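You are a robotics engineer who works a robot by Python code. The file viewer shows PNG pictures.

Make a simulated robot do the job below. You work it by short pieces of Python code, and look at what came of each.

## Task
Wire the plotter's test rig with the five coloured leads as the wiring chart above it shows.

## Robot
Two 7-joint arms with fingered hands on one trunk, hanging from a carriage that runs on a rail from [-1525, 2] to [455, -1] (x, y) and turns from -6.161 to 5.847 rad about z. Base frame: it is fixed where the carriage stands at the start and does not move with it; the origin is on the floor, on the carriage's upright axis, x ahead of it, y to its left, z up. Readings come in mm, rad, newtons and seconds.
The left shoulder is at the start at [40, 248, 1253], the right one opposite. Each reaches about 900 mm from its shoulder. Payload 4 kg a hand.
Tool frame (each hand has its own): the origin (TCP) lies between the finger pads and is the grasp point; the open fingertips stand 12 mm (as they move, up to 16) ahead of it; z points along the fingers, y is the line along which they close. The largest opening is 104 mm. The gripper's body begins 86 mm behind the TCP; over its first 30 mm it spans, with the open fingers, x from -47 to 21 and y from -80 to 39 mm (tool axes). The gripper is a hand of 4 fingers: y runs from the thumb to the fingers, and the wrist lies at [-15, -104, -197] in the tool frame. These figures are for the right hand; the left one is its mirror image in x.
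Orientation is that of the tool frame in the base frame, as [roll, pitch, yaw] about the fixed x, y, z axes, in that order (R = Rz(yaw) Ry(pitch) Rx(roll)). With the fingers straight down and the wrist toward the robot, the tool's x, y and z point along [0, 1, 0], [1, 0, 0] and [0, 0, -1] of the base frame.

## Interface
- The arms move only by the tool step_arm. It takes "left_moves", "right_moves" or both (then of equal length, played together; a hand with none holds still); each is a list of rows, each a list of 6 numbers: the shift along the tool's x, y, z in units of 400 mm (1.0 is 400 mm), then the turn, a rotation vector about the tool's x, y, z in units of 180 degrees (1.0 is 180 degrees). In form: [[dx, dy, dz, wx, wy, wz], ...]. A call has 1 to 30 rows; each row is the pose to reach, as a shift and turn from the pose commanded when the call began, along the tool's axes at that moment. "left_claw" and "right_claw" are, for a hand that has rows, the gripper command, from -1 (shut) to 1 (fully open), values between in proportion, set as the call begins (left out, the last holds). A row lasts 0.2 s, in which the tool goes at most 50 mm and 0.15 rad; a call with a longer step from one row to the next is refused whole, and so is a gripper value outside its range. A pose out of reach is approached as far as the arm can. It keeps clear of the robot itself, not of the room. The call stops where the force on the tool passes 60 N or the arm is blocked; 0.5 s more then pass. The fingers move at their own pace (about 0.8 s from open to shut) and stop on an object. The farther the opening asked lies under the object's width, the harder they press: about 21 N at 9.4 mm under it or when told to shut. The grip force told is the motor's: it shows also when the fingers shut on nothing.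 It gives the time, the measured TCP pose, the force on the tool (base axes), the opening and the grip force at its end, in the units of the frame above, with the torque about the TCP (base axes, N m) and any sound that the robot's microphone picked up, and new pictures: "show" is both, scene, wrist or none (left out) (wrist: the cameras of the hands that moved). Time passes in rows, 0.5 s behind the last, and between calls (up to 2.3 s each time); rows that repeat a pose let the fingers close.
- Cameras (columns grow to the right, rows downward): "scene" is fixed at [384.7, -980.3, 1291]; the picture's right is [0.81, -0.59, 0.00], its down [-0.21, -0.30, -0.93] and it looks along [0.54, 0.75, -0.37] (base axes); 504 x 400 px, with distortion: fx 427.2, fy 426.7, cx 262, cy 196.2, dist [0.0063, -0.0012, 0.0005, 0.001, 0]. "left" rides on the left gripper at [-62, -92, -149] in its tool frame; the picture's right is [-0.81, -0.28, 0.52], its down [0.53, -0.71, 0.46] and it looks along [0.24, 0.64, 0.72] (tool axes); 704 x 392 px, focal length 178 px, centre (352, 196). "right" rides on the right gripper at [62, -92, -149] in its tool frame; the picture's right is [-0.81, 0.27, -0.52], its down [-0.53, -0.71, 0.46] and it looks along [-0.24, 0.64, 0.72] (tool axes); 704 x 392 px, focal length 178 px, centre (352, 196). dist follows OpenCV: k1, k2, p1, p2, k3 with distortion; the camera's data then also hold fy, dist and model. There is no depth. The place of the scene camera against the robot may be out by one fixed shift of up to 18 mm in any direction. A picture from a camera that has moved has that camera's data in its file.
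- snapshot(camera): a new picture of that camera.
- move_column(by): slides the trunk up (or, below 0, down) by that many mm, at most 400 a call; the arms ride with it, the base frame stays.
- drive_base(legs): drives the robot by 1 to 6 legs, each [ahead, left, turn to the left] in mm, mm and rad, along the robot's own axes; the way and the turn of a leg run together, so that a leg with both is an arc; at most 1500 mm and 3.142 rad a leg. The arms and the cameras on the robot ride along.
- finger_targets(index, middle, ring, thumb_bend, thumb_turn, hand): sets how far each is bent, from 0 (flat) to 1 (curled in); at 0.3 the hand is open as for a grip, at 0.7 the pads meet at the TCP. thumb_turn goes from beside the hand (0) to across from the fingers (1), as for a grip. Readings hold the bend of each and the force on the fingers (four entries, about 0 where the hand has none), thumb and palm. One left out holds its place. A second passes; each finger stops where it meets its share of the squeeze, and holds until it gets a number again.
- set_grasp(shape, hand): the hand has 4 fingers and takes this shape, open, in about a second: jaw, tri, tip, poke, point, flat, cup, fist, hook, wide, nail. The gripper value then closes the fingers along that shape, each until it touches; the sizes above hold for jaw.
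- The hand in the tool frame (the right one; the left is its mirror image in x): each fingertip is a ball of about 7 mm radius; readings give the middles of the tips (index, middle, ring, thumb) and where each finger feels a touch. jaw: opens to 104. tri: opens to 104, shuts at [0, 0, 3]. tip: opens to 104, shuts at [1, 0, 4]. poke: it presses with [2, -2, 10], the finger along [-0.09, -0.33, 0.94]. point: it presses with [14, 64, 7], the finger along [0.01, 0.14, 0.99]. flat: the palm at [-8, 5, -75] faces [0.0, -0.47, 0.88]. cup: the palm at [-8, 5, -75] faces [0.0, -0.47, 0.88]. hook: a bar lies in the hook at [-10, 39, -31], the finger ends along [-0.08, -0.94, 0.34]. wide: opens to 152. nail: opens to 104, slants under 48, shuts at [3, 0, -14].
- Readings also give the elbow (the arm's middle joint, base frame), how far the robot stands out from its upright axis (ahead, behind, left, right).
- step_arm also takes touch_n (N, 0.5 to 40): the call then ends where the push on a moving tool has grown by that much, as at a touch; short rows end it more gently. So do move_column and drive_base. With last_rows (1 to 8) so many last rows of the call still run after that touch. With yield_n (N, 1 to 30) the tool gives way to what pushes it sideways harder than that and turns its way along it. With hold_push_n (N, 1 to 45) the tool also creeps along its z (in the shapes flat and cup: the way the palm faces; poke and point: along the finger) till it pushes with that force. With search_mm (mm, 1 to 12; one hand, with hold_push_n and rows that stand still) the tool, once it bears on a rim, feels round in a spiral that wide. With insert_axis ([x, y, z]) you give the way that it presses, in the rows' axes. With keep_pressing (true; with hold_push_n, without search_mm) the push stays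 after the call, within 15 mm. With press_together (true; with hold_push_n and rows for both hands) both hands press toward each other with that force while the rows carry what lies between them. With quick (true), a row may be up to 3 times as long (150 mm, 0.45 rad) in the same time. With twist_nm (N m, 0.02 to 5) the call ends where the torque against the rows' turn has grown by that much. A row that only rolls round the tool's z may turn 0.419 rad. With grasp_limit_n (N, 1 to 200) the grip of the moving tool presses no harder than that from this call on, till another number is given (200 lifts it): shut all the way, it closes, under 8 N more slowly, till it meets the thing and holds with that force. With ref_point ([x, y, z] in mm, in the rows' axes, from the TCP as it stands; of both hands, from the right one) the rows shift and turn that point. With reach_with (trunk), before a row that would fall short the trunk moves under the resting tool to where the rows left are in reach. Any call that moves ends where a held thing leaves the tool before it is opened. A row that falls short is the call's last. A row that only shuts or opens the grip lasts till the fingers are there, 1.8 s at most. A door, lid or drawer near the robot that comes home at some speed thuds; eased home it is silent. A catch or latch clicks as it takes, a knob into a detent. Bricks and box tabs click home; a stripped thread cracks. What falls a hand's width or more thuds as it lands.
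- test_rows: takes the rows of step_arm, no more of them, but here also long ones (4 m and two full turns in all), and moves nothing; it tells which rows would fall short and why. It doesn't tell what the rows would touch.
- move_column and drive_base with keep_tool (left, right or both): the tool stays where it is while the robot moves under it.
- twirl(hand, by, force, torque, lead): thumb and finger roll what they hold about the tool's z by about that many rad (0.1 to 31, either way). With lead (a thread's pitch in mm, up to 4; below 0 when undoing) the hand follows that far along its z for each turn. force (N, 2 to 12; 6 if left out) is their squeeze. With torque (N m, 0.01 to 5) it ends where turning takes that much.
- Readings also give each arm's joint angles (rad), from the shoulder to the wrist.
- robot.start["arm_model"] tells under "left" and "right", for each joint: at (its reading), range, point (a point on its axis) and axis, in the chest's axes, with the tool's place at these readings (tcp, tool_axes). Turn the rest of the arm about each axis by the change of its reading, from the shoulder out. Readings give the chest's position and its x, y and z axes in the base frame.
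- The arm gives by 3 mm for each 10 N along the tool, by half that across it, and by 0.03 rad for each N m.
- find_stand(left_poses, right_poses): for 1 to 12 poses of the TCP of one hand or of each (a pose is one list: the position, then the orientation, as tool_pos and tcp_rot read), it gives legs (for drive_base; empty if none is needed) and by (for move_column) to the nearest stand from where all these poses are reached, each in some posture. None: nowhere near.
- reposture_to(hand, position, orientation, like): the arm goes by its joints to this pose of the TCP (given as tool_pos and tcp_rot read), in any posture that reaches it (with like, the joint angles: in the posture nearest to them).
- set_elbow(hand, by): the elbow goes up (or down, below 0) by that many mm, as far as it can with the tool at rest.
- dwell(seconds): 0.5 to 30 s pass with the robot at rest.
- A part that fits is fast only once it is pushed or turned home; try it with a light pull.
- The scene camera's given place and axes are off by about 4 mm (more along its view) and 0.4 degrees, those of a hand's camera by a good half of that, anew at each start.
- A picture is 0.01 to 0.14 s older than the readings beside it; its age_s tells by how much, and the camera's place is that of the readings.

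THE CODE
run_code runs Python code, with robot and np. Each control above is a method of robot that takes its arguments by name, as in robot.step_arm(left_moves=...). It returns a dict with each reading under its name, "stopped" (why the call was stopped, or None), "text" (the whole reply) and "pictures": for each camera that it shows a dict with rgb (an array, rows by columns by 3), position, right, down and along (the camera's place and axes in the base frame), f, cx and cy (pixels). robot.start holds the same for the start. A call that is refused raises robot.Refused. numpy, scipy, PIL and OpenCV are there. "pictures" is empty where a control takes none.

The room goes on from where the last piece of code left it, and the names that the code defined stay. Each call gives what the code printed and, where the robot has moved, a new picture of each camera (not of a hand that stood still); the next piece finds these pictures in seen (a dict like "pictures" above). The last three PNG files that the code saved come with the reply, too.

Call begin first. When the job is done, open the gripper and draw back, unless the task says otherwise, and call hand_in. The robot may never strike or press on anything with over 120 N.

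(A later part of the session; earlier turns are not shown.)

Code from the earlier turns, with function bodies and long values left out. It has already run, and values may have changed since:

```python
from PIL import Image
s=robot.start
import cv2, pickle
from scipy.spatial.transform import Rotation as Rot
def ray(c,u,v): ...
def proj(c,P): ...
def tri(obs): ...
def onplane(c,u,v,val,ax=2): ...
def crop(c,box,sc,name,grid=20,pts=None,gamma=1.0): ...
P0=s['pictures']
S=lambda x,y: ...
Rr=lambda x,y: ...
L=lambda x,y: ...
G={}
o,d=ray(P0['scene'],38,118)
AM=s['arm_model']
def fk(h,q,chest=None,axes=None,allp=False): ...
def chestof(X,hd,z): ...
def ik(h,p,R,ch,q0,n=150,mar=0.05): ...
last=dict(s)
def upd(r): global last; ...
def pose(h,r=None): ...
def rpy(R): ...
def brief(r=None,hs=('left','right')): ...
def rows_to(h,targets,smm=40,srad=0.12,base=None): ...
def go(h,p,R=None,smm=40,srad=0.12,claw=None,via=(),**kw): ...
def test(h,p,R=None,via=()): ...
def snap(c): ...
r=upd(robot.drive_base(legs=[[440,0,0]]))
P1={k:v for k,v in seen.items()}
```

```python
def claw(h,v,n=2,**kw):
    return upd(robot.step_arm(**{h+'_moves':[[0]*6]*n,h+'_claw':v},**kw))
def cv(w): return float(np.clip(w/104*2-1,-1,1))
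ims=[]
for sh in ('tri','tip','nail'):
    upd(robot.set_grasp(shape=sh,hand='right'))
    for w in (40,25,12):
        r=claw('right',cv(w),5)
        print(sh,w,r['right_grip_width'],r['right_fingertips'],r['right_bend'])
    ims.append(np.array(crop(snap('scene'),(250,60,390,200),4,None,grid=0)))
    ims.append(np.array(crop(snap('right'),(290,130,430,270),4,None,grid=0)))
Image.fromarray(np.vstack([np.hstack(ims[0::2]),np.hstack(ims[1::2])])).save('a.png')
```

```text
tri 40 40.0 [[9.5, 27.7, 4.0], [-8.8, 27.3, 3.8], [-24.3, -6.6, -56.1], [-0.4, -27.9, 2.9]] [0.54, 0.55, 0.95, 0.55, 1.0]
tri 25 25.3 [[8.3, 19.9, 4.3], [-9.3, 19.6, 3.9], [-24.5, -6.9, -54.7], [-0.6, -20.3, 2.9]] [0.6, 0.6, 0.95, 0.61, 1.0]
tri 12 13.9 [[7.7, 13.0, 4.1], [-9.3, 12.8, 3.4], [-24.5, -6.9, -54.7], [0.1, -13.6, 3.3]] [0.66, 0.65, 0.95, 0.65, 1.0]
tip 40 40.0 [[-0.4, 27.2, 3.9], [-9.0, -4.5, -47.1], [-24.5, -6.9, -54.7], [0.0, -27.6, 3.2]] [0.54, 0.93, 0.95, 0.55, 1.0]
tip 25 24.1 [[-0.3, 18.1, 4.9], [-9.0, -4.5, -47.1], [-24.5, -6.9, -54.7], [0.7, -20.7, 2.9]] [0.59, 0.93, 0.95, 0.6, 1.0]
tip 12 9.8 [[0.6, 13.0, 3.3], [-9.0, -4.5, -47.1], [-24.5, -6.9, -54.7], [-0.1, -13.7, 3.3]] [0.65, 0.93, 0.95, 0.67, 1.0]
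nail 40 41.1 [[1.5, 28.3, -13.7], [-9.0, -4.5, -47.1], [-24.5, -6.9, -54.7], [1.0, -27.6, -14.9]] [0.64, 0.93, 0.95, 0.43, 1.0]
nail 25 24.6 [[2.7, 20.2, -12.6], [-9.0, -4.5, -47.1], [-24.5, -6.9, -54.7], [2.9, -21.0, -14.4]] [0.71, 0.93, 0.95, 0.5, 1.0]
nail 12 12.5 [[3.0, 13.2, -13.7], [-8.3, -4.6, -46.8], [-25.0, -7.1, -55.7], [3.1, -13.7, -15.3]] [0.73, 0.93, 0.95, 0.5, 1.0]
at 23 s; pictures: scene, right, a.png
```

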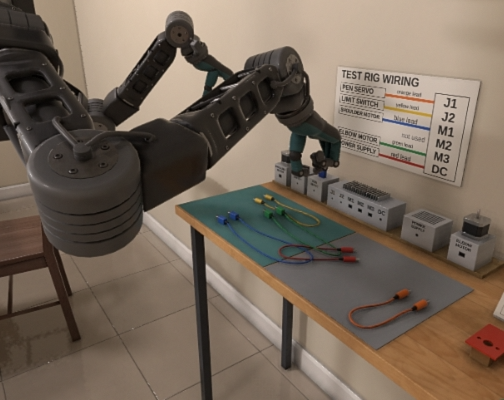

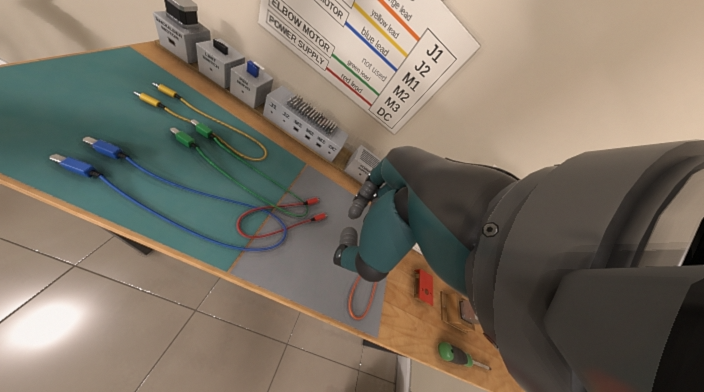

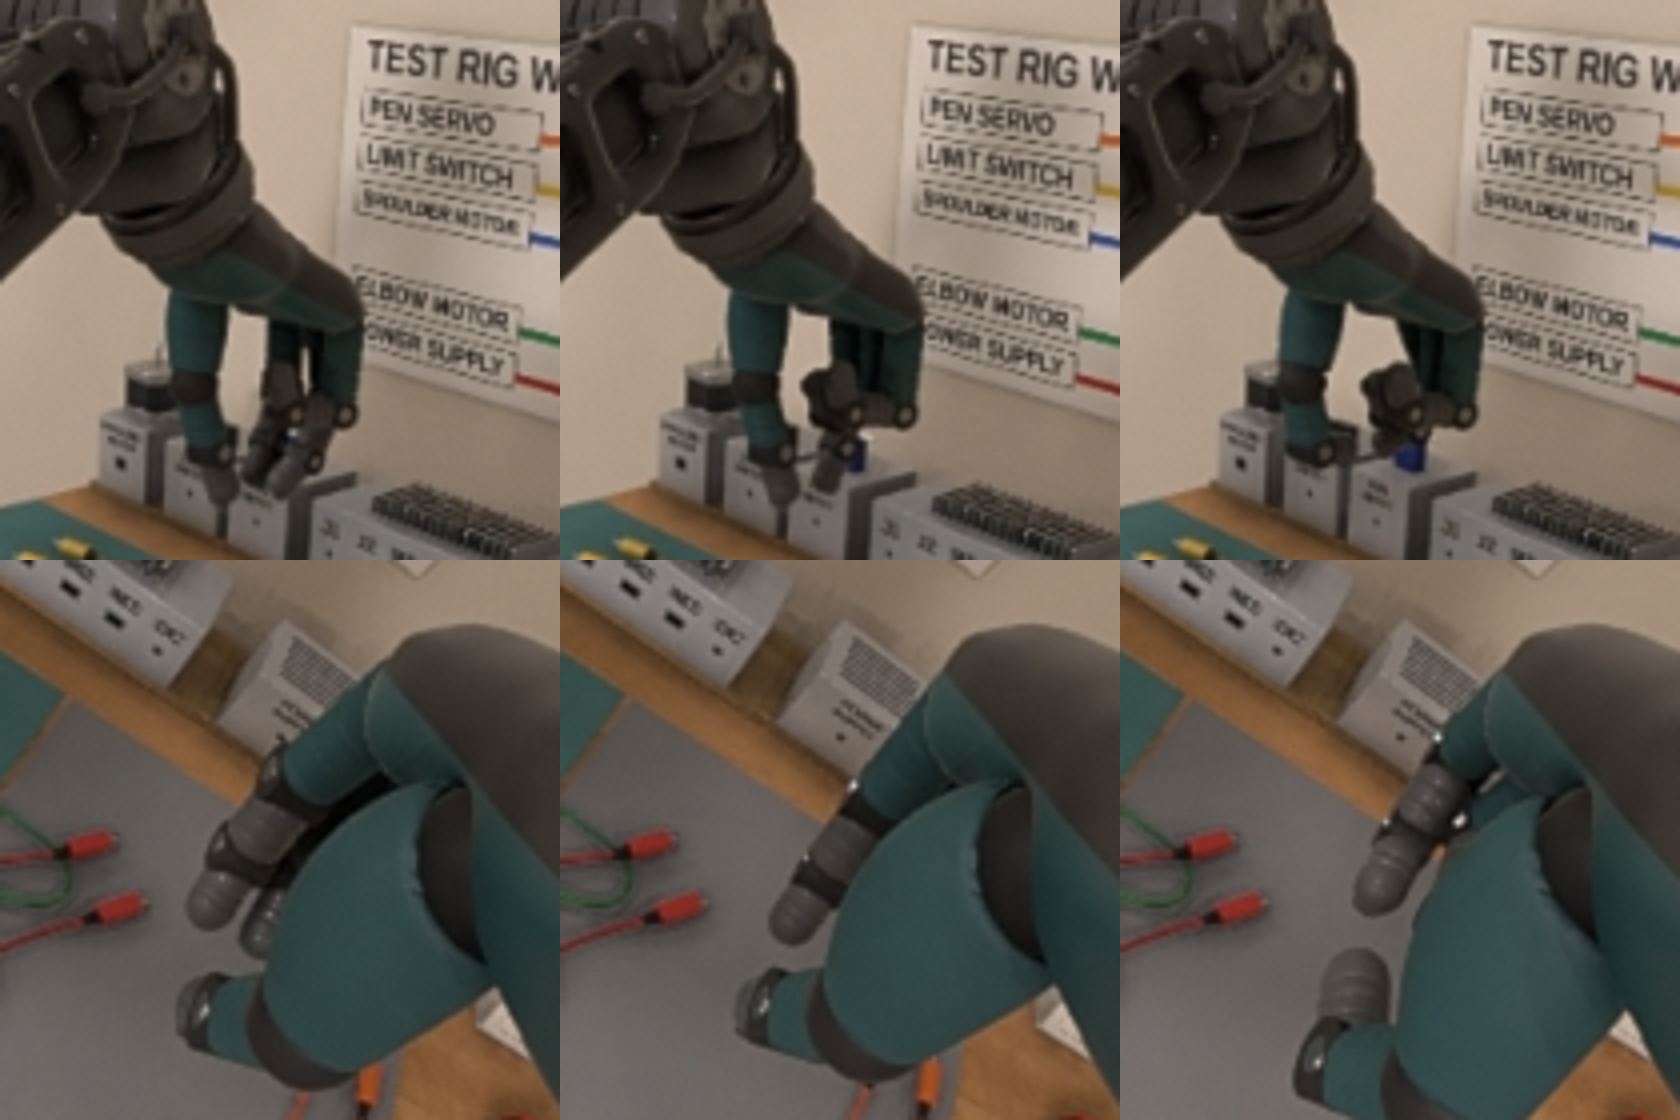

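```python
def RR(psi,tilt=0,roll=0):
    # right hand: plug axis at yaw psi (deg); tilt>0 : fingers lean forward; roll about plug axis
    R0=np.array([[1,0,0],[0,-1,0],[0,0,-1.]]).T
    return (Rot.from_euler('z',psi,degrees=True)*Rot.from_euler('x',roll,degrees=True)*Rot.from_euler('y',-tilt,degrees=True)).as_matrix()@R0
print(RR(90),RR(0,30))
q0=np.array(last['right_joint angles'])
def chain(h,ch,q,poses):
    out=[]
    T,RT=fk(h,q,*ch)
    for p,R in poses:
        p=np.array(p,float);rv=Rot.from_matrix(RT.T@R).as_rotvec()
        for t in np.linspace(0,1,9)[1:]:
            q,e,pts=ik(h,T+(p-T)*t,RT@Rot.from_rotvec(rv*t).as_matrix(),ch,q,n=60)
        T,RT=p,R;out.append((q,e,pts))
    return out
for tilt in (0,25):
  for hd in (0,0.4,0.8):
    ch=chestof(445,hd,1200)
    print('tilt',tilt,'hd',hd)
    poses=[((1090,-25,815),RR(95,tilt)),((1175,-219,842),RR(0,tilt)),((1175,48,842),RR(0,tilt)),((1175,-571,842),RR(0,tilt)),((1030,-415,815),RR(-45,tilt)),((900,-84,815),RR(95,tilt))]
    for (p,R),(q,e,pts) in zip(poses,chain('right',ch,q0,poses)):
        print('  ',p,q.round(2),round(e,3),pts[3].round(0),pts[5].round(0))
```

```text
[[ 0.  1.  0.]
 [ 1. -0.  0.]
 [ 0.  0. -1.]] [[ 0.866  0.     0.5  ]
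 [ 0.    -1.     0.   ]
 [ 0.5    0.    -0.866]]
tilt 0 hd 0
   (1090, -25, 815) [ 0.81  0.21 -0.95  1.32  0.3  -1.22  0.78] 0.0 [ 731. -290.  990.] [ 987.  -49. 1012.]
   (1175, -219, 842) [ 1.21 -0.04 -0.89  0.38  0.18 -1.67  1.9 ] 0.092 [ 796. -174. 1135.] [1132. -119. 1043.]
   (1175, 48, 842) [ 1.2  -0.23 -1.02  0.38  0.23 -1.86  2.2 ] 0.621 [ 774. -112. 1134.] [1092.    9. 1041.]
   (1175, -571, 842) [ 1.21  0.46 -0.91  0.38  0.31 -1.36  1.51] 0.161 [ 794. -332. 1137.] [1115. -448. 1051.]
   (1030, -415, 815) [ 1.74 -0.07  2.52  0.89  2.81 -1.33  2.32] 0.709 [ 810. -244. 1230.] [1095. -375. 1070.]
   (900, -84, 815) [ 2.26 -0.35  2.52  2.46  2.81  0.8   0.87] 1.401 [ 741. -154. 1378.] [ 720. -376. 1105.]
tilt 0 hd 0.4
   (1090, -25, 815) [ 0.47  0.69 -0.64  1.76  0.31 -1.34  0.95] 0.0 [ 783. -335.  978.] [ 987.  -49. 1012.]
   (1175, -219, 842) [ 0.72  0.36 -0.15  1.08 -0.28 -1.96  1.73] 0.001 [ 829. -226.  992.] [1160. -115. 1039.]
   (1175, 48, 842) [ 1.12 -0.19  0.11  0.42 -0.73 -1.84  2.03] 0.084 [ 849.  -44. 1136.] [1137.  140. 1046.]
   (1175, -571, 842) [ 0.82  0.57  0.71  0.72 -0.78 -1.36  1.13] 0.0 [ 844. -309. 1038.] [1160. -467. 1039.]
   (1030, -415, 815) [ 0.78 -0.04  1.08  1.38 -1.35 -1.78  1.57] 0.001 [ 803. -133.  978.] [1093. -330. 1012.]
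   (900, -84, 815) [-0.36  0.13 -0.08  2.39 -0.18 -1.44  0.43] 0.001 [ 517. -283.  888.] [ 797. -108. 1012.]
tilt 0 hd 0.8
   (1090, -25, 815) [-0.36  0.92  0.15  2.08  0.35 -1.31  1.08] 0.0 [ 810. -354. 1008.] [ 987.  -49. 1012.]
   (1175, -219, 842) [-0.02  1.15  0.01  1.51  0.65 -1.95  2.23] 0.001 [ 883. -331. 1067.] [1160. -115. 1039.]
   (1175, 48, 842) [ 1.16  0.82 -1.32  1.09  1.03 -1.95  2.59] 0.0 [ 964. -132. 1109.] [1160.  152. 1039.]
   (1175, -571, 842) [ 0.78  1.76 -1.65  0.99  1.47 -1.    1.83] 0.0 [ 868. -387. 1220.] [1160. -467. 1039.]
   (1030, -415, 815) [ 0.6   1.89 -1.47  1.6   1.68 -1.36  2.86] 0.0 [ 852. -393. 1262.] [1093. -330. 1012.]
   (900, -84, 815) [ 0.42  1.77 -1.4   2.46  0.08 -1.25  2.15] 0.303 [ 876. -377. 1235.] [ 841. -126.  989.]
tilt 25 hd 0
   (1090, -25, 815) [ 0.67  0.3  -0.76  1.36  0.61 -0.94  0.7 ] 0.0 [ 699. -323.  966.] [ 994. -131.  987.]
   (1175, -219, 842) [ 0.85  0.01 -0.51  0.9  -0.36 -1.56  2.07] 0.001 [ 747. -237. 1007.] [1078. -114. 1014.]
   (1175, 48, 842) [ 1.13 -0.26 -0.97  0.38 -0.05 -1.62  2.47] 0.615 [ 769. -113. 1116.] [1081.    8. 1003.]
   (1175, -571, 842) [ 0.98  0.57 -0.65  0.67  0.16 -1.1   1.81] 0.0 [ 733. -407. 1061.] [1078. -467. 1014.]
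   (1030, -415, 815) [ 0.57 -0.01  0.08  1.21 -0.84 -1.86  2.22] 0.001 [ 686. -247.  944.] [1035. -273.  987.]
   (900, -84, 815) [ 0.02  0.45 -0.44  2.11  0.42 -1.13  0.68] 0.0 [ 518. -377.  902.] [ 804. -190.  988.]
tilt 25 hd 0.4
   (1090, -25, 815) [ 0.22  0.71 -0.35  1.78  0.58 -0.97  0.91] 0.0 [ 735. -369.  961.] [ 994. -131.  987.]
   (1175, -219, 842) [ 0.43  0.32 -0.05  1.48 -0.44 -1.74  1.94] 0.001 [ 761. -245.  932.] [1078. -114. 1014.]
   (1175, 48, 842) [ 0.84 -0.2  -0.09  0.8  -0.83 -1.7   2.23] 0.0 [ 789.  -50. 1012.] [1078.  152. 1014.]
   (1175, -571, 842) [ 0.38  0.51  0.7   1.22 -0.35 -1.22  1.34] 0.0 [ 760. -326.  954.] [1078. -467. 1014.]
   (1030, -415, 815) [ 0.41 -0.09  0.76  1.64 -1.12 -1.7   1.93] 0.0 [ 714. -147.  911.] [1035. -273.  987.]
   (900, -84, 815) [-0.55  0.51  0.08  2.37  0.39 -1.02  0.79] 0.0 [ 530. -407.  943.] [ 804. -190.  988.]
tilt 25 hd 0.8
   (1090, -25, 815) [-0.46  0.54  0.47  2.05  0.6  -1.    0.77] 0.0 [ 713. -339.  946.] [ 994. -131.  987.]
   (1175, -219, 842) [ 0.1   0.21  0.66  1.81 -0.59 -1.67  1.68] 0.001 [ 752. -166.  891.] [1078. -114. 1014.]
   (1175, 48, 842) [ 0.55 -0.14  0.44  1.42 -1.11 -1.69  1.93] 0.0 [761.  17. 939.] [1078.  152. 1014.]
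   (1175, -571, 842) [ 0.08  0.53  1.43  1.35 -0.31 -1.18  1.08] 0.0 [ 804. -258.  936.] [1078. -467. 1014.]
   (1030, -415, 815) [ 0.42 -0.02  1.37  1.85 -1.12 -1.53  1.71] 0.0 [764. -63. 905.] [1035. -273.  987.]
   (900, -84, 815) [-0.9  -0.12  0.61  2.46  0.61 -0.94  0.35] 0.116 [ 468. -300.  979.] [ 806. -198.  968.]
at 23 s; pictures: none, as the robot has not moved
```

```python
upd(robot.set_grasp(shape='tip',hand='right'))
r=upd(robot.drive_base(legs=[[20,0,0],[0,0,0.45]]))
brief();print(r['robot x, y, heading'],r['chest position'],r['chest axes'])
VIEWS=[]
def view(h='right',tag=''):
    r=robot.snapshot(camera=h)
    c=dict(r['pictures'][h]);c['h']=h;c['tag']=tag
    if h+'_tool_pos' in r: c['pose']=pose(h,r)
    elif h!='scene': c['pose']=pose(h)
    VIEWS.append(c);return c
r=robot.snapshot(camera='right');print(r.keys());print(r['text'])
```

```text
t 26.6 stopped: None
  left [ 937.6  295.1 1077.3] [-3.141  0.     2.017] F [0.2, -0.2, 0.5] T [0.0, 0.0, 0.01] w 103.5 gf 0.0
     q [0.752, 0.072, -0.546, 1.845, 0.122, -1.897, 0.578] elb [593.0, 351.7, 1034.3] ff [0.1, 0.0, 0.0, 0.0, 0.0, 0.0]
  right [1058.1 -170.  1018. ] [-3.141  0.     2.019] F [0.2, -0.9, -0.1] T [0.01, -0.01, 0.02] w 97.4 gf 0.0
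     q [-0.157, 1.166, 0.248, 2.135, 0.993, -1.257, 0.445] elb [734.1, -474.5, 1127.4] ff [0.0, 0.1, 0.1, 0.0, 0.0, 0.0]
[451.4, 0.6, 0.445] [450.0, -0.5, 1252.9] [[0.9015, 0.4327, -0.0001], [-0.4327, 0.9015, -0.0002], [0.0, 0.0002, 1.0]]
dict_keys(['stopped', 'text', 'taken', 'pictures'])
taken
at 28 s; pictures: scene, right, left
```

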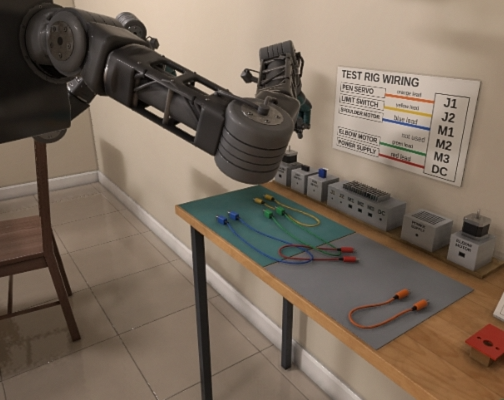

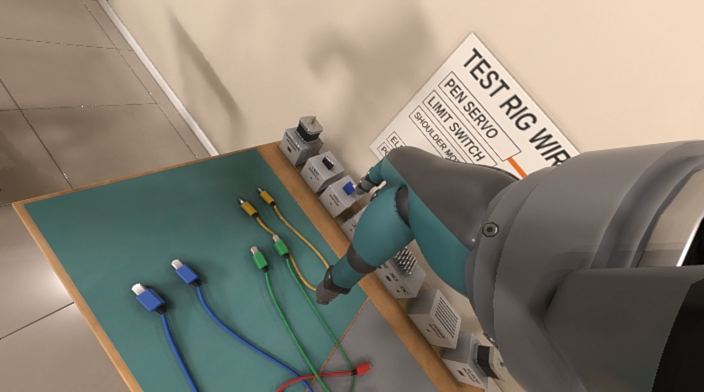

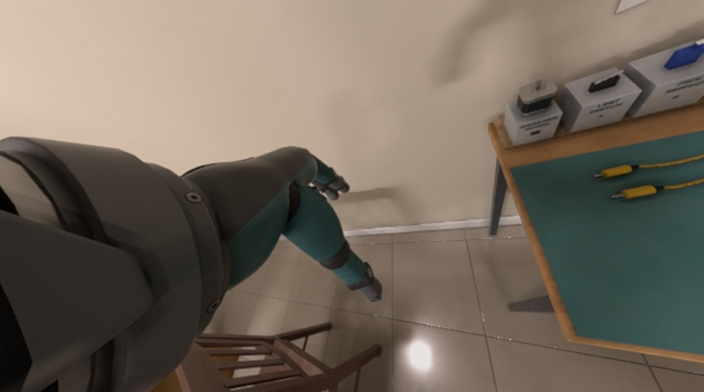

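```python
CAM={}
for h in ('left','right'):
    c=P0[h];p,R=pose(h,s)
    CAM[h]=(R.T@(c['position']-p),R.T@np.array([c['right'],c['down'],c['along']]).T)
    print(h,CAM[h])
def camat(h,p,R):
    o,M=CAM[h];A=R@M
    return dict(position=np.array(p)+R@o,right=A[:,0],down=A[:,1],along=A[:,2],f=178.4,cx=352.,cy=196.)
ZT=805.
def dbox(P,lo,hi):
    d=np.maximum(np.maximum(np.array(lo)-P,P-np.array(hi)),0);return np.linalg.norm(d,axis=-1)
OBS=[((843,-1300,760),(1320,100,ZT)),((1195,-610,800),(1300,85,878)),((1210,20,800),(1270,80,935)),((1215,-605,800),(1275,-540,935)),((1305,-2000,0),(1500,2000,2500))]
def clear(h,pts,T,R):
    m=1 if h=='right' else -1
    sp=[('elb',pts[3],72)]+[('fore',pts[3]+(pts[5]-pts[3])*t,50) for t in (.3,.55,.8)]+[('wr',pts[5],55),('fl',pts[6],50),('cam',T+R@CAM[h][0],25),('palm',T+R@np.array([-12*m,-35,-105]),45),('kn',T+R@np.array([-12*m,15,-65]),36)]
    o=[(min(dbox(P,*b) for b in OBS)-r,n) for n,P,r in sp]
    return min(o)
def curch(): return np.array(last['chest position']),np.array(last['chest axes'])
def plan(h,poses,ch=None):
    ch=ch or curch()
    for (p,R),(q,e,pts) in zip(poses,chain(h,ch,np.array(last[h+'_joint angles']),poses)):
        c=clear(h,pts,np.array(p),R)
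        print('  ',np.array(p),q.round(2),round(e,3),'elb',pts[3].round(0),'wr',pts[5].round(0),round(c[0]),c[1])
for p,R in [((1130,-400,920),RR(55,0,-50)),((1140,-380,900),RR(60,0,-45)),((1120,-380,920),RR(70,0,-45))]:
    c=camat('right',p,R);print(c['position'],proj(c,[G[k] for k in('PS','J1','J2','M1','M2','M3','DC')]).round(0).tolist())
    plan('right',[(p,R)])
```

```text
left (array([ -61.427,  -92.538, -146.907]), array([[-0.811,  0.532,  0.245],
       [-0.274, -0.715,  0.644],
       [ 0.517,  0.455,  0.725]]))
right (array([  60.959,  -91.115, -148.885]), array([[-0.81 , -0.533, -0.244],
       [ 0.275, -0.713,  0.645],
       [-0.518,  0.456,  0.724]]))
[1023.562 -251.055  945.903] [[-19154.0, -2254.0], [-259.0, 184.0], [-36.0, 214.0], [81.0, 230.0], [155.0, 241.0], [206.0, 247.0], [243.0, 252.0]]
   [1130 -400  920] [-0.22  0.22  0.47  1.84 -1.   -0.71  1.26] 0.001 elb [ 591. -301.  941.] wr [ 942. -287.  967.] 106 kn
[1023.51  -242.355  940.85 ] [[-801.0, 11.0], [-23.0, 174.0], [89.0, 198.0], [161.0, 214.0], [211.0, 226.0], [250.0, 234.0], [279.0, 241.0]]
   [1140 -380  900] [-0.23  0.26  0.44  1.82 -0.83 -0.68  1.16] 0.001 elb [ 596. -311.  944.] wr [ 948. -286.  966.] 85 kn
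[ 981.378 -264.675  960.85 ] [[-151.0, 117.0], [73.0, 182.0], [134.0, 201.0], [180.0, 215.0], [218.0, 227.0], [250.0, 236.0], [276.0, 244.0]]
   [1120 -380  920] [-0.29  0.17  0.59  1.94 -0.45 -0.47  0.75] 0.001 elb [ 565. -301.  942.] wr [ 914. -321.  986.] 113 kn
at 28 s; pictures: none, as the robot has not moved
```

```python
r=go('right',(1100,-330,960),RR(70,0,-35),claw=cv(15));brief(hs=['right'])
c=view(tag='v0')
r=go('right',(1150,-385,900),RR(58,0,-45));brief(hs=['right'])
c=view(tag='v1')
for c in VIEWS:
    p,R=c['pose'];print(R.T@(c['position']-p),Rot.from_matrix(CAM['right'][1].T@R.T@np.array([c['right'],c['down'],c['along']]).T).as_rotvec()*1000)
crop(c,(0,120,300,300),5,'a.png')
```

```text
t 31.9 stopped: None
  right [1100.6 -328.3  958.6] [2.532 0.002 1.226] F [-0.9, 0.5, -0.7] T [0.0, -0.02, 0.02] w 15.5 gf 0.1
     q [-0.431, 0.513, 0.422, 2.155, -0.291, -0.96, 0.951] elb [587.6, -400.5, 993.1] ff [0.1, 0.0, 0.0, 0.0, 0.0, 0.0]
t 33.0 stopped: None
  right [1149.8 -387.8  901. ] [2.354 0.003 1.008] F [-0.1, -0.3, 1.0] T [0.02, -0.06, -0.02] w 15.6 gf 0.0
     q [-0.222, 0.347, 0.384, 1.784, -0.843, -0.77, 1.253] elb [611.3, -333.6, 951.4] ff [0.0, 0.0, 0.0, 0.0, 0.1, 0.0]
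[  61.501  -89.927 -149.667] [-3.005 -1.552 -0.322]
[  63.381  -93.299 -150.672] [ 1.002 -3.747  1.495]
at 33 s; pictures: scene, right, a.png
```

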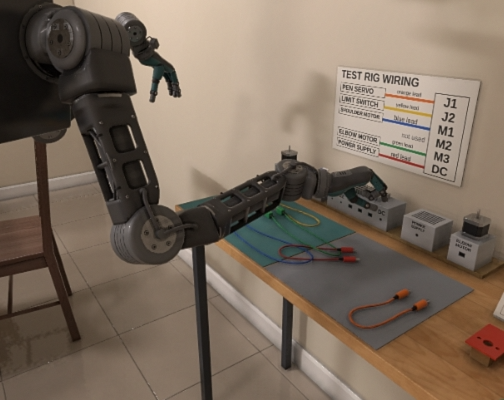

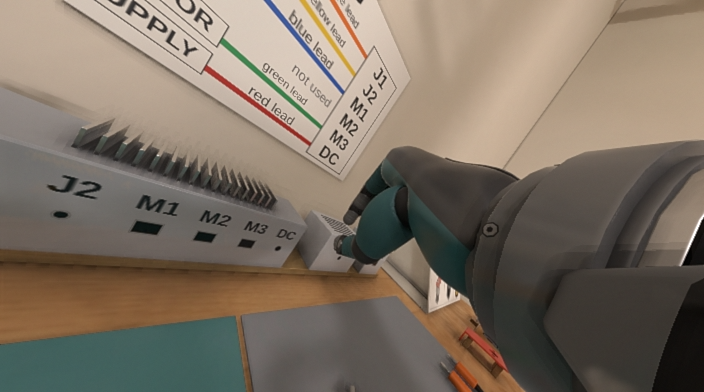

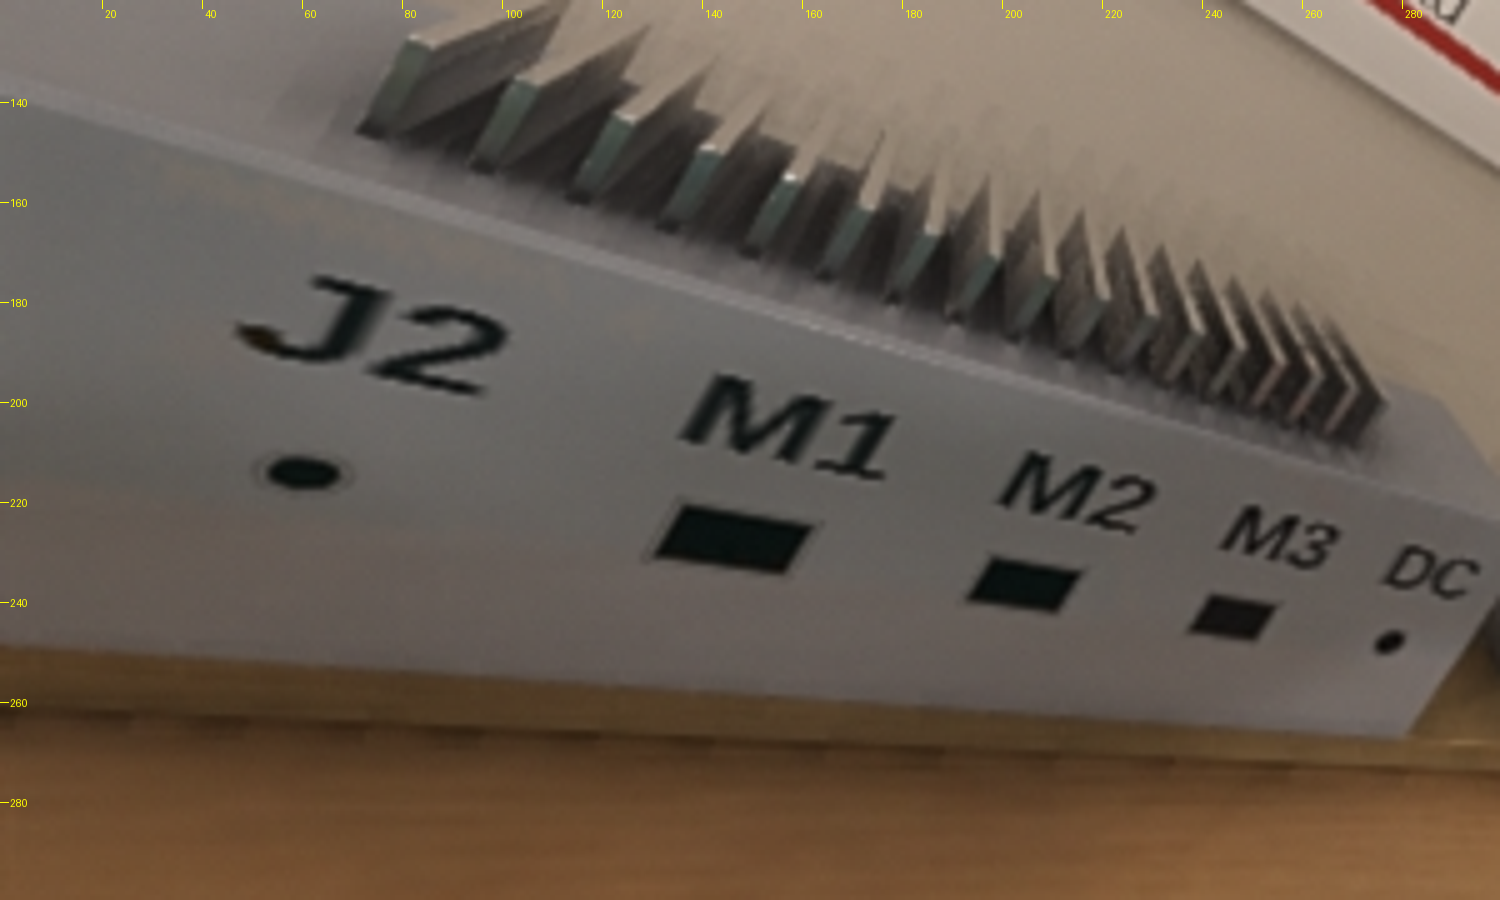

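```python
CH=[]
def cmp(r,h='right'):
    T,RT=fk(h,r[h+'_joint angles'],np.array(r['chest position']),r['chest axes'])
    p,R=pose(h,r)
    print(p,T,(p-T).round(1),(Rot.from_matrix(R@RT.T).as_rotvec()*1000).round(1),r['chest position'],r[h+'_joint angles'])
for i in range(3):
    r=upd(robot.dwell(seconds=0.5));cmp(r)
for i in range(4):
    r=upd(robot.step_arm(right_moves=[[0.01,0,0,0,0,0],[0,0,0,0,0,0],[0,0,0,0,0,0]],show='wrist'));cmp(r)
    c=r['pictures']['right'];p,R=pose('right');print('    cam',c['position'],R.T@(c['position']-p))
    g=c['rgb'].mean(2)[218:238,125:170];w=np.clip(70-g,0,None);yy,xx=np.mgrid[218:238,125:170];print('    px',(w*xx).sum()/w.sum(),(w*yy).sum()/w.sum())
```

```text
[1150.2 -387.3  900.8] [1150.097 -385.852  900.44 ] [ 0.1 -1.4  0.4] [ 0.  -0.6 -1.5] [450.0, -0.4, 1253.1] [-0.22, 0.347, 0.384, 1.782, -0.843, -0.771, 1.253]
[1150.  -385.6  899.1] [1150.235 -385.114  901.152] [-0.2 -0.5 -2.1] [-2.2  0.9 -2.5] [450.0, -0.3, 1253.1] [-0.22, 0.347, 0.384, 1.784, -0.841, -0.771, 1.253]
[1150.  -385.7  899. ] [1149.461 -385.851  899.332] [ 0.5  0.2 -0.3] [-1.1 -2.8 -1.7] [450.0, -0.3, 1253.1] [-0.222, 0.347, 0.384, 1.782, -0.841, -0.771, 1.253]
[1149.8 -386.   899. ] [1149.988 -386.384  901.515] [-0.2  0.4 -2.5] [-1.3  1.1 -2.1] [449.9, -0.4, 1253.1] [-0.22, 0.347, 0.386, 1.784, -0.841, -0.771, 1.25]
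    cam [1038.  -241.8  941.1] [  62.182  -91.032 -151.367]
    px 146.5128451270799 227.4287118303163
[1150.2 -385.6  899.2] [1150.173 -385.565  900.487] [ 0.  -0.  -1.3] [-1.  -1.4 -3.2] [449.8, -0.6, 1253.1] [-0.218, 0.346, 0.384, 1.782, -0.841, -0.771, 1.248]
    cam [1039.6 -243.5  940.7] [  61.048  -89.953 -149.428]
    px 147.17846878041055 228.19039536515265
[1150.4 -385.4  899.3] [1150.973 -386.035  901.904] [-0.6  0.6 -2.6] [-1.8  1.6 -2.3] [449.9, -0.5, 1253.1] [-0.216, 0.346, 0.386, 1.782, -0.841, -0.77, 1.248]
    cam [1039.8 -243.3  940.8] [  61.048  -89.953 -149.428]
    px 147.42601526181915 228.54795631962102
[1150.9 -386.3  901.4] [1151.515 -386.144  900.564] [-0.6 -0.2  0.8] [ 1.4 -2.3 -1.9] [450.1, -0.3, 1253.1] [-0.215, 0.346, 0.386, 1.778, -0.841, -0.768, 1.246]
    cam [1040.3 -243.7  941.8] [  61.724  -90.964 -148.711]
    px 146.64925023952233 229.35981818586933
at 38 s; pictures: scene
```

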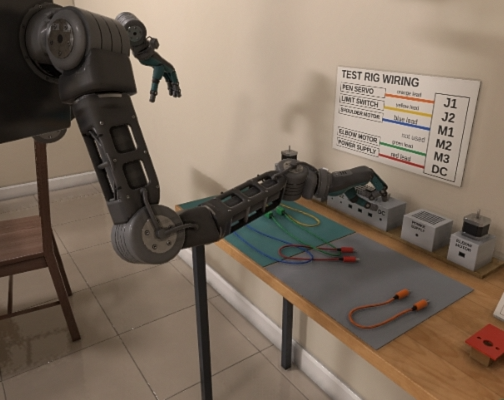

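```python
CAM['right']=(np.array([62.,-91.5,-149.3]),CAM['right'][1]);CAM['left']=(np.array([-62.,-92.,-149.]),CAM['left'][1])
CMD={h:pose(h) for h in('left','right')}
def blend(h,p,R,a=0.3):
    pm,Rm=pose(h)
    if np.linalg.norm(pm-p)>5 or np.linalg.norm(Rot.from_matrix(R.T@Rm).as_rotvec())>0.03: a=1
    CMD[h]=(p+a*(pm-p),R@Rot.from_rotvec(a*Rot.from_matrix(R.T@Rm).as_rotvec()).as_matrix())
def sync():
    for h in CMD: CMD[h]=pose(h)
def go(h,p,R=None,smm=40,srad=0.12,claw=None,via=(),hold=0,a=0.3,**kw):
    if R is None: R=CMD[h][1]
    p=np.array(p,float)
    rows=rows_to(h,list(via)+[(p,R)],smm,srad,base=CMD[h]);rows+=[rows[-1]]*hold
    assert len(rows)<=30,len(rows)
    ar={h+'_moves':rows}
    if claw is not None: ar[h+'_claw']=claw
    r=upd(robot.step_arm(**ar,**kw))
    if r['stopped']: print('STOP',r['stopped']);CMD[h]=pose(h)
    else:
        blend(h,p,R,a)
        e=np.linalg.norm(pose(h)[0]-p)
        if e>5: print('SHORT by',e)
    return r
def rel(h,d,**kw): return go(h,CMD[h][0]+np.array(d,float),a=0,**kw)
def view(h='right',tag=''):
    c=dict(snap(h));c['h']=h;c['tag']=tag
    if h!='scene': c['pose']=pose(h);c['cmd']=CMD[h];c['tips']=np.array(last[h+'_fingertips'])
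    VIEWS.append(c);return c
SV=[((1150,-500,905),RR(55,0,-45)),((1140,-620,915),RR(50,0,-45)),((1130,-560,890),RR(0,30)),((1130,-400,880),RR(0,30)),((1130,-250,880),RR(0,30)),((1150,-290,905),RR(60,0,-45)),((1150,-190,915),RR(65,0,-45)),((1140,-80,925),RR(70,0,-40)),((1120,-90,890),RR(10,30))]
plan('right',SV)
```

```text
[1150 -500  905] [-0.27  0.45  0.57  1.66 -0.71 -0.63  1.25] 0.001 elb [ 614. -370.  972.] wr [ 967. -390.  971.] 80 kn
   [1140 -620  915] [-0.29  0.55  0.73  1.46 -0.6  -0.51  1.23] 0.001 elb [ 627. -399.  992.] wr [ 967. -494.  981.] 80 kn
   [1130 -560  890] [ 0.14  0.38  0.87  1.53 -0.28 -1.21  1.33] 0.0 elb [ 709. -309.  966.] wr [1018. -456. 1053.] 89 kn
   [1130 -400  880] [ 0.17  0.11  0.66  1.75 -0.56 -1.34  1.48] 0.0 elb [ 689. -221.  942.] wr [1018. -296. 1043.] 84 kn
   [1130 -250  880] [ 0.21 -0.03  0.37  1.76 -0.79 -1.48  1.69] 0.0 elb [ 681. -165.  942.] wr [1018. -146. 1043.] 84 kn
   [1150 -290  905] [-0.17  0.4   0.13  1.83 -0.9  -0.99  1.32] 0.0 elb [ 632. -331.  954.] wr [ 958. -196.  971.] 81 kn
   [1150 -190  915] [-0.06  0.31 -0.03  1.84 -0.98 -1.04  1.26] 0.001 elb [ 647. -290.  943.] wr [ 950. -113.  981.] 88 kn
   [1140  -80  925] [ 0.08  0.2  -0.18  1.83 -0.95 -1.14  1.13] 0.001 elb [ 669. -237.  937.] wr [ 940.  -23. 1009.] 102 kn
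   [1120  -90  890] [ 0.25 -0.11  0.06  1.72 -0.86 -1.58  1.79] 0.0 elb [ 679. -130.  948.] wr [ 992.   -6. 1053.] 94 kn
at 38 s; pictures: none, as the robot has not moved
```

```python
def pq(h='right'):
    T,RT,pts,_=fk(h,last[h+'_joint angles'],*curch(),allp=True)
    c=clear(h,pts,T,RT)
    print(h,pose(h)[0],'q',last[h+'_joint angles'],'elb',last[h+'_elbow'],'clr',round(c[0]),c[1],'F',last[h+'_force'],'w',last[h+'_grip_width'])
def sheet(cs,name,nc=2):
    ims=[c['rgb'] if isinstance(c,dict) else np.array(c) for c in cs]
    H=max(i.shape[0] for i in ims);W=max(i.shape[1] for i in ims)
    nr=(len(ims)+nc-1)//nc;o=np.zeros((nr*H,nc*W,3),np.uint8)
    for k,i in enumerate(ims): o[k//nc*H:k//nc*H+i.shape[0],k%nc*W:k%nc*W+i.shape[1]]=i
    Image.fromarray(o).save(name)
for i,(p,R) in enumerate(SV[:5]):
    go('right',p,R,hold=1);pq();view(tag='s%d'%i)
sheet(VIEWS[-5:],'a.png')
```

```text
right [1150.1 -498.4  904. ] q [-0.288, 0.466, 0.557, 1.655, -0.707, -0.637, 1.278] elb [612.9, -375.6, 975.8] clr 80 kn F [0.6, 1.0, 0.6] w 15.6
right [1137.3 -619.3  913.6] q [-0.337, 0.59, 0.702, 1.468, -0.614, -0.534, 1.314] elb [623.9, -412.0, 1002.9] clr 82 kn F [0.0, 0.4, 0.8] w 15.6
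right [1130.8 -560.   890. ] q [0.052, 0.449, 0.808, 1.529, -0.202, -1.232, 1.429] elb [698.4, -335.3, 971.5] clr 89 kn F [-0.1, -0.8, 0.3] w 15.6
right [1129.7 -400.4  880.1] q [0.091, 0.234, 0.555, 1.744, -0.454, -1.408, 1.609] elb [683.4, -265.2, 946.2] clr 83 kn F [-0.2, 0.2, -0.5] w 15.6
right [1132.  -250.8  880.2] q [0.152, 0.215, 0.183, 1.754, -0.578, -1.635, 1.874] elb [696.0, -242.5, 944.8] clr 82 kn F [0.1, -0.2, -0.2] w 15.6
at 46 s; pictures: scene, right, a.png
```

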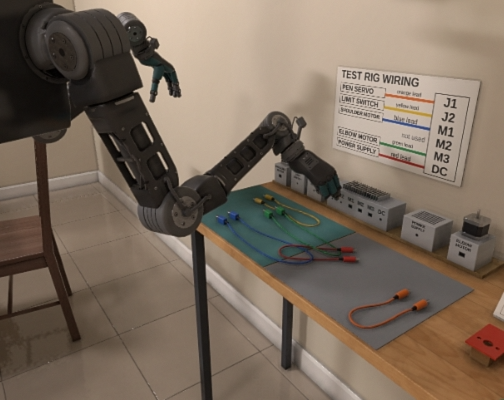

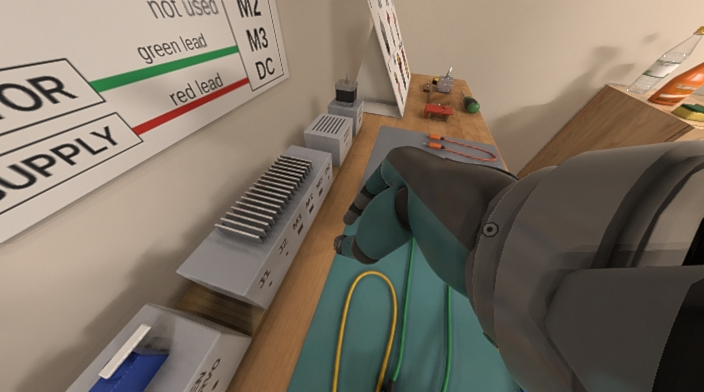

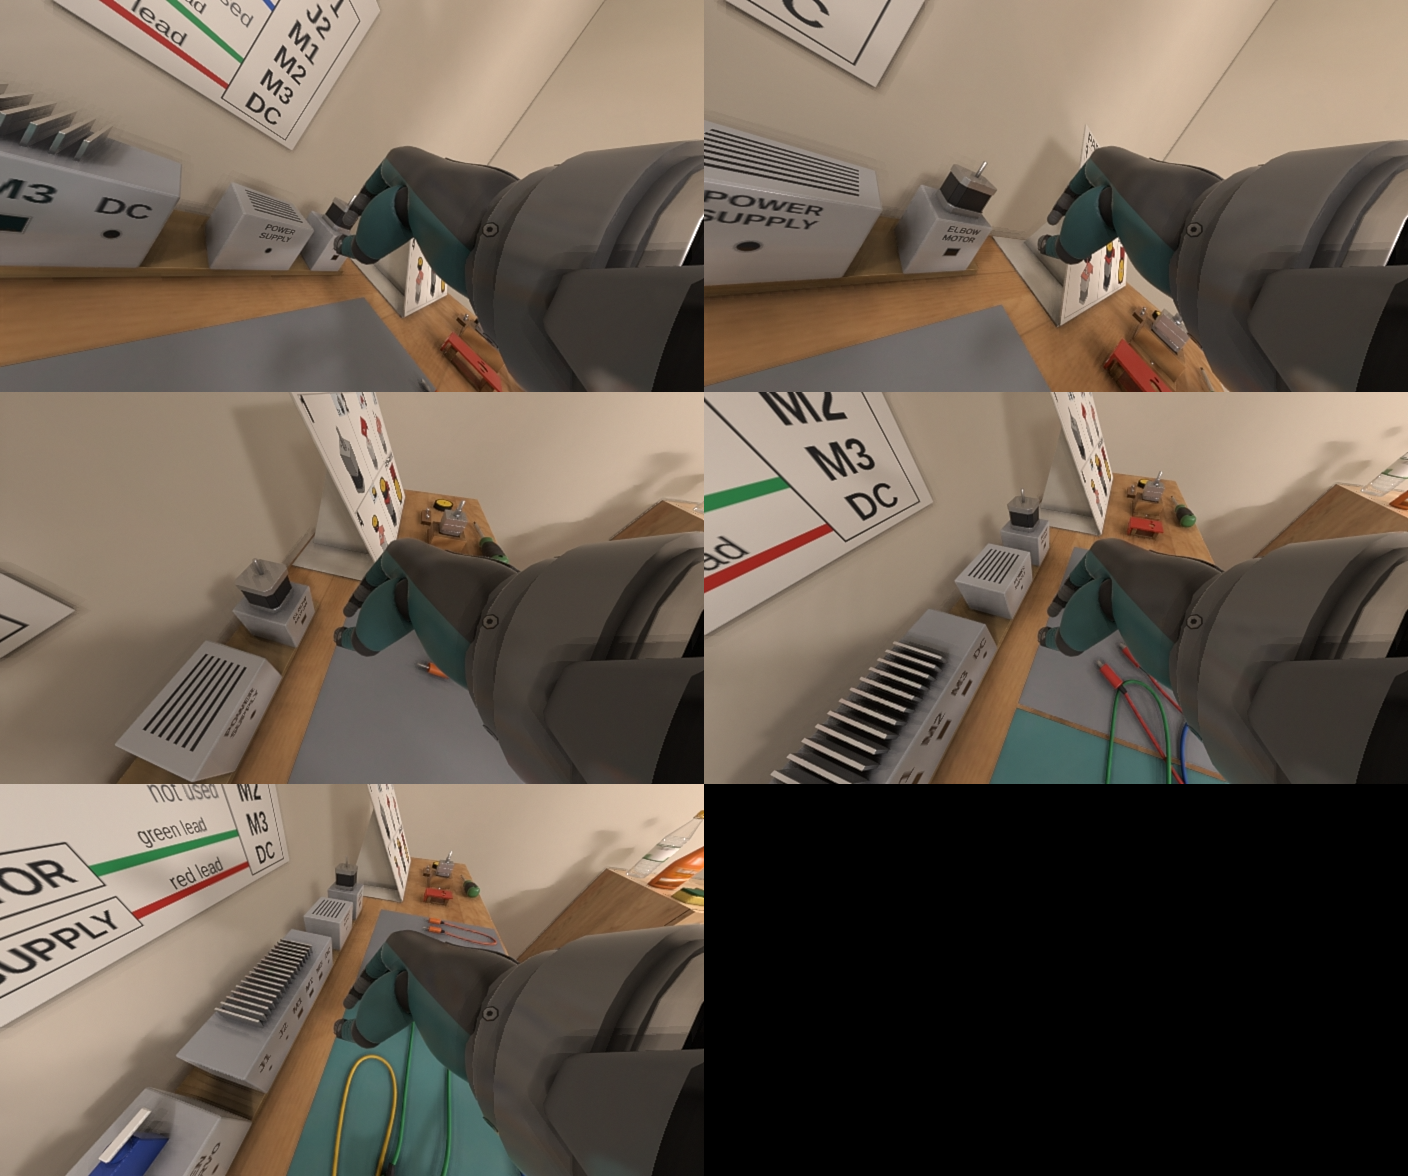

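```python
for i,(p,R) in enumerate(SV[5:]):
    go('right',p,R,hold=1);pq();view(tag='s%d'%(i+5))
go('right',(1130,-150,875),RR(15,40),hold=1);pq();view(tag='s9')
sheet(VIEWS[-5:],'a.png')
```

```text
right [1151.3 -288.8  905.4] q [-0.173, 0.688, -0.07, 1.829, -0.77, -1.192, 1.529] elb [668.6, -397.1, 1000.4] clr 80 kn F [0.1, -0.1, 0.1] w 15.6
right [1150.3 -190.   915.6] q [-0.019, 0.581, -0.232, 1.845, -0.834, -1.244, 1.429] elb [690.3, -350.0, 974.5] clr 89 kn F [0.0, -0.5, -0.1] w 15.6
right [1141.2  -81.7  926.2] q [0.148, 0.443, -0.382, 1.827, -0.798, -1.318, 1.29] elb [715.2, -290.6, 964.2] clr 100 kn F [0.3, -0.1, 0.3] w 15.6
right [1119.7  -90.6  889.3] q [0.262, 0.169, -0.159, 1.719, -0.597, -1.747, 1.983] elb [716.2, -203.7, 951.8] clr 94 kn F [-0.1, 0.5, -0.5] w 15.6
right [1129.  -148.8  874.5] q [0.056, 0.293, -0.066, 1.834, -0.525, -1.466, 2.059] elb [677.2, -269.6, 945.3] clr 75 kn F [0.0, -0.9, -1.2] w 15.6
at 54 s; pictures: scene, right, a.png
```

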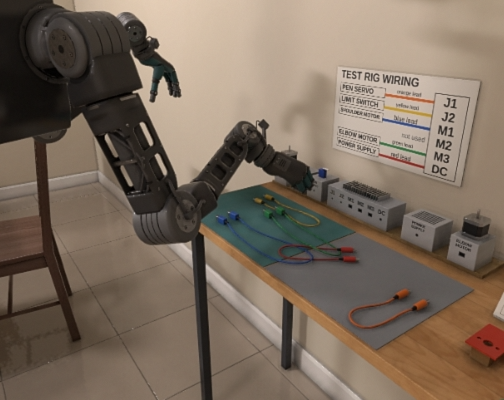

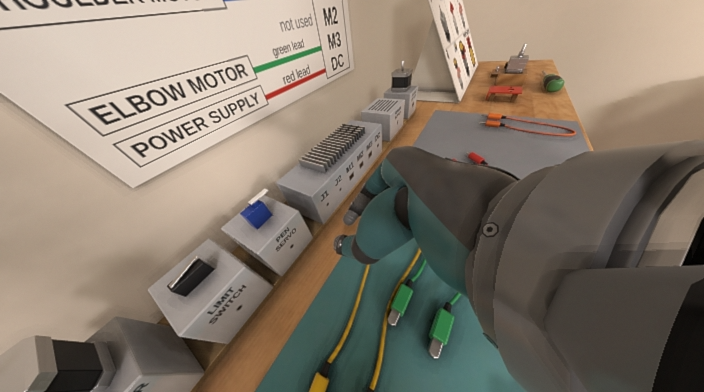

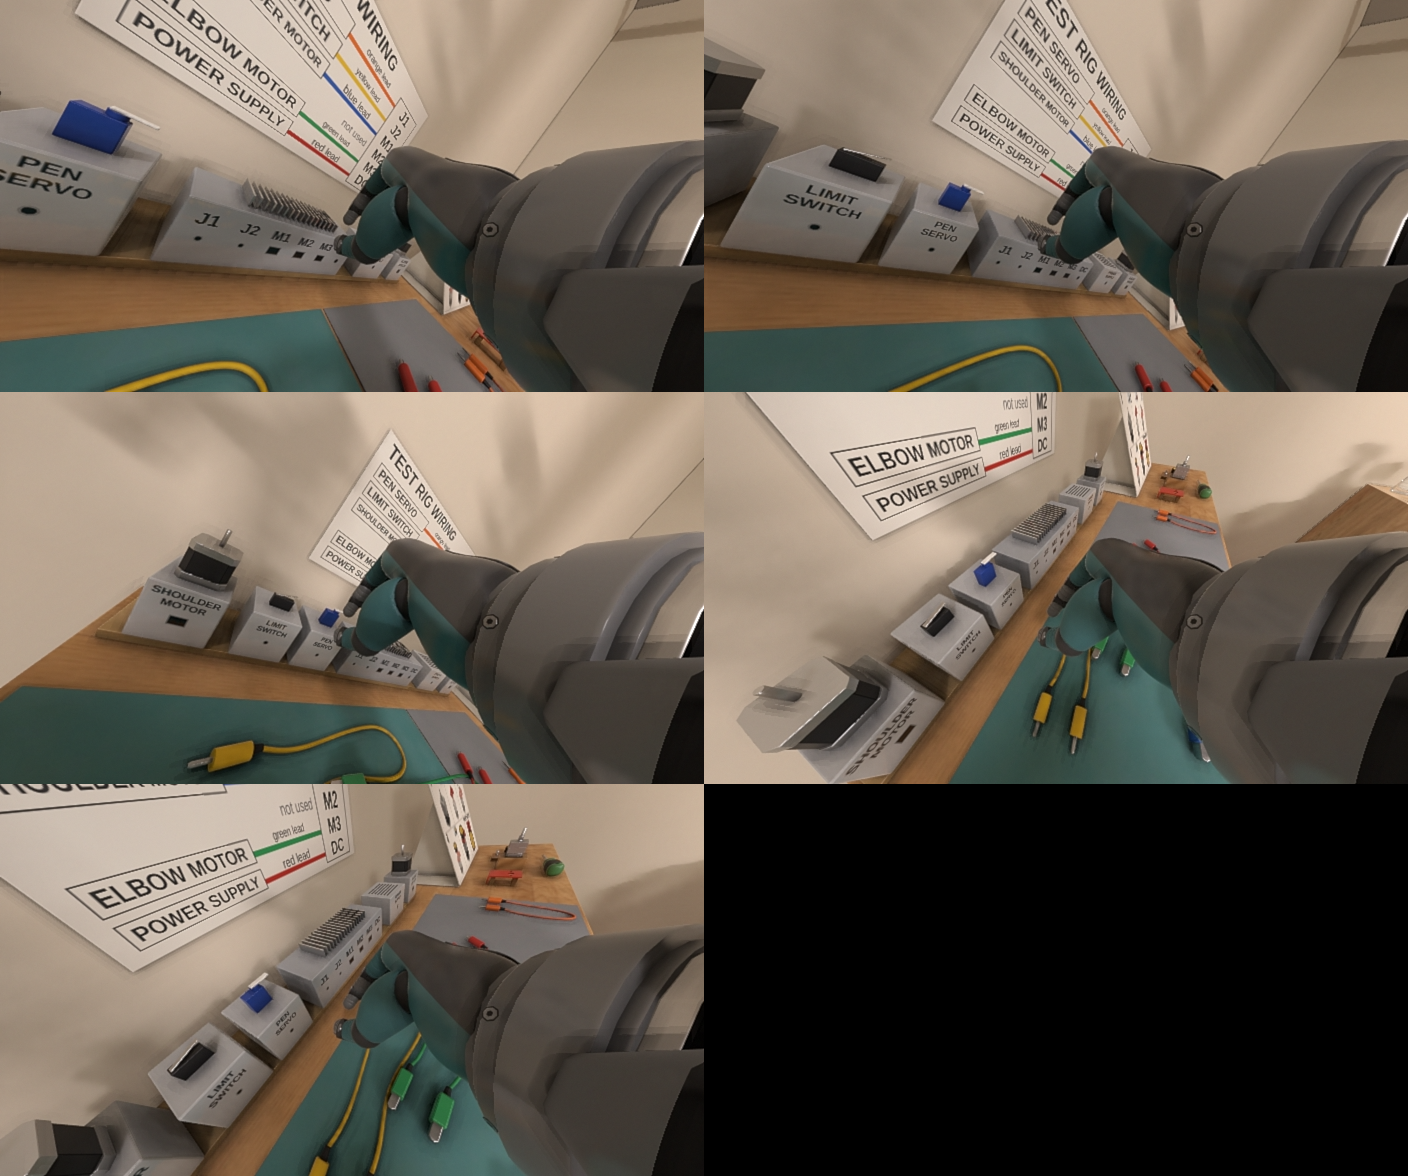

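```python
SN=['SH','LS','PS','J1','J2','M1','M2','M3','DC','PW','EL']
SK={k:G[k].copy() for k in SN}
def rect(c,O,e1,e2,w,h,res):
    a=(np.arange(int(w/res))-(int(w/res)-1)/2)*res;b=(np.arange(int(h/res))-(int(h/res)-1)/2)*res
    A,B=np.meshgrid(a,b);P=np.array(O)+A[...,None]*np.array(e1)+B[...,None]*np.array(e2)
    uv=proj(c,P.reshape(-1,3)).reshape(*A.shape,2).astype(np.float32)
    return cv2.remap(c['rgb'],uv[...,0],uv[...,1],cv2.INTER_CUBIC),P,uv
hand_poly=np.array([(398,142),(704,130),(704,392),(520,392),(470,330),(410,250),(360,275),(328,255),(330,232),(342,205),(375,165)])
HM={'right':cv2.fillPoly(np.zeros((392,704),np.uint8),[hand_poly],1)}
HM['left']=HM['right'][:,::-1].copy()
from scipy import ndimage as ndi
def findsock(c,k,win=12):
    P=SK[k];d=P-c['position']
    if d@c['along']<30: return None
    u,v=proj(c,P)
    if not(8<u<696 and 6<v<386) or HM[c['h']][int(v),int(u)]: return None
    mmpp=(d@c['along'])/178.4; graz=abs(d[0])/np.linalg.norm(d)
    if mmpp/graz>4.5: return None
    im,PP,uv=rect(c,P,(0,-1,0),(0,0,-1),2*win+8,2*win-4,0.25)
    g=ndi.gaussian_filter(im.astype(float).mean(2),2);bg=np.percentile(g,70)
    sub=g.copy();sub[:10]=255;sub[:,:24]=255;sub[:,-24:]=255;sub[-8:]=255
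    i,j=np.unravel_index(ndi.gaussian_filter(g,4).__add__(np.where(sub==255,999,0)).argmin(),g.shape);mn=g[i,j]
    lab,_=ndi.label(g<(bg+mn)/2+0.1*(bg-mn));m=lab==lab[i,j]
    if m[0].any() or m[-1].any() or m[:,0].any() or m[:,-1].any(): return None
    w=np.clip(((bg+mn)/2+0.1*(bg-mn))-g,0,0.4*(bg-mn))*m
    C=(PP*w[...,None]).sum((0,1))/w.sum()
    return proj(c,C),C,im,m.sum()/16
OB=[];ims=[]
for vi,c in enumerate(VIEWS):
    row=[]
    for k in SN:
        f=findsock(c,k)
        if f: OB.append((vi,k,f[0]));row.append((k,(f[1]-SK[k])[1:].round(1).tolist(),round(f[3])));ims.append(f[2])
    print(vi,c['tag'],row)
sheet(ims,'a.png',10)
```

```text
0 v0 [('PS', [-5.7, -2.7], 20), ('J1', [-3.6, -3.5], 18), ('J2', [-3.1, -3.2], 17), ('M1', [-3.5, -3.2], 120), ('M2', [-3.9, -2.7], 118), ('M3', [-3.7, -2.7], 116), ('DC', [-3.5, -2.3], 32)]
1 v1 [('J2', [-1.6, -4.4], 18), ('M1', [-2.1, -4.1], 122), ('M2', [-2.7, -3.5], 120), ('M3', [-2.8, -3.5], 124), ('DC', [-2.7, -3.1], 31)]
2 s0 [('DC', [-4.4, -3.5], 38), ('PW', [-6.1, -2.7], 34)]
3 s1 [('EL', [-6.8, -4.2], 136)]
4 s2 [('PW', [-6.2, -1.0], 36)]
5 s3 [('M2', [-7.5, 2.6], 119), ('M3', [-6.9, 2.3], 115), ('DC', [-6.2, 3.4], 38), ('PW', [-8.2, 1.3], 43)]
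6 s4 [('J1', [-5.2, 6.2], 19)]
7 s5 [('J1', [-3.8, -3.1], 16), ('J2', [-2.7, -2.9], 14), ('M1', [-3.6, -2.6], 116), ('M2', [-4.1, -2.1], 116), ('M3', [-4.1, -2.0], 114)]
8 s6 [('LS', [-2.3, -3.4], 17), ('PS', [-6.4, -1.2], 17), ('J1', [-2.5, -2.1], 17), ('J2', [-1.0, -1.8], 18), ('M1', [-2.5, -1.5], 110), ('M2', [-3.0, -0.9], 112), ('DC', [-1.9, -0.3], 39)]
9 s7 [('SH', [-1.7, -1.4], 119), ('LS', [-0.0, -0.6], 16), ('PS', [-6.2, 1.1], 18), ('J1', [-1.1, 0.2], 20), ('J2', [0.9, 0.5], 26), ('M1', [-1.0, 0.6], 111), ('M2', [-1.7, 1.3], 107)]
10 s8 [('PS', [-7.3, 5.4], 21)]
11 s9 [('LS', [-6.2, 3.0], 16), ('PS', [-9.7, 1.8], 19), ('J1', [-5.5, 2.1], 20), ('J2', [-3.7, 3.0], 20), ('M1', [-5.2, 2.5], 102), ('M2', [-5.6, 2.9], 104)]
at 54 s; pictures: a.png
```

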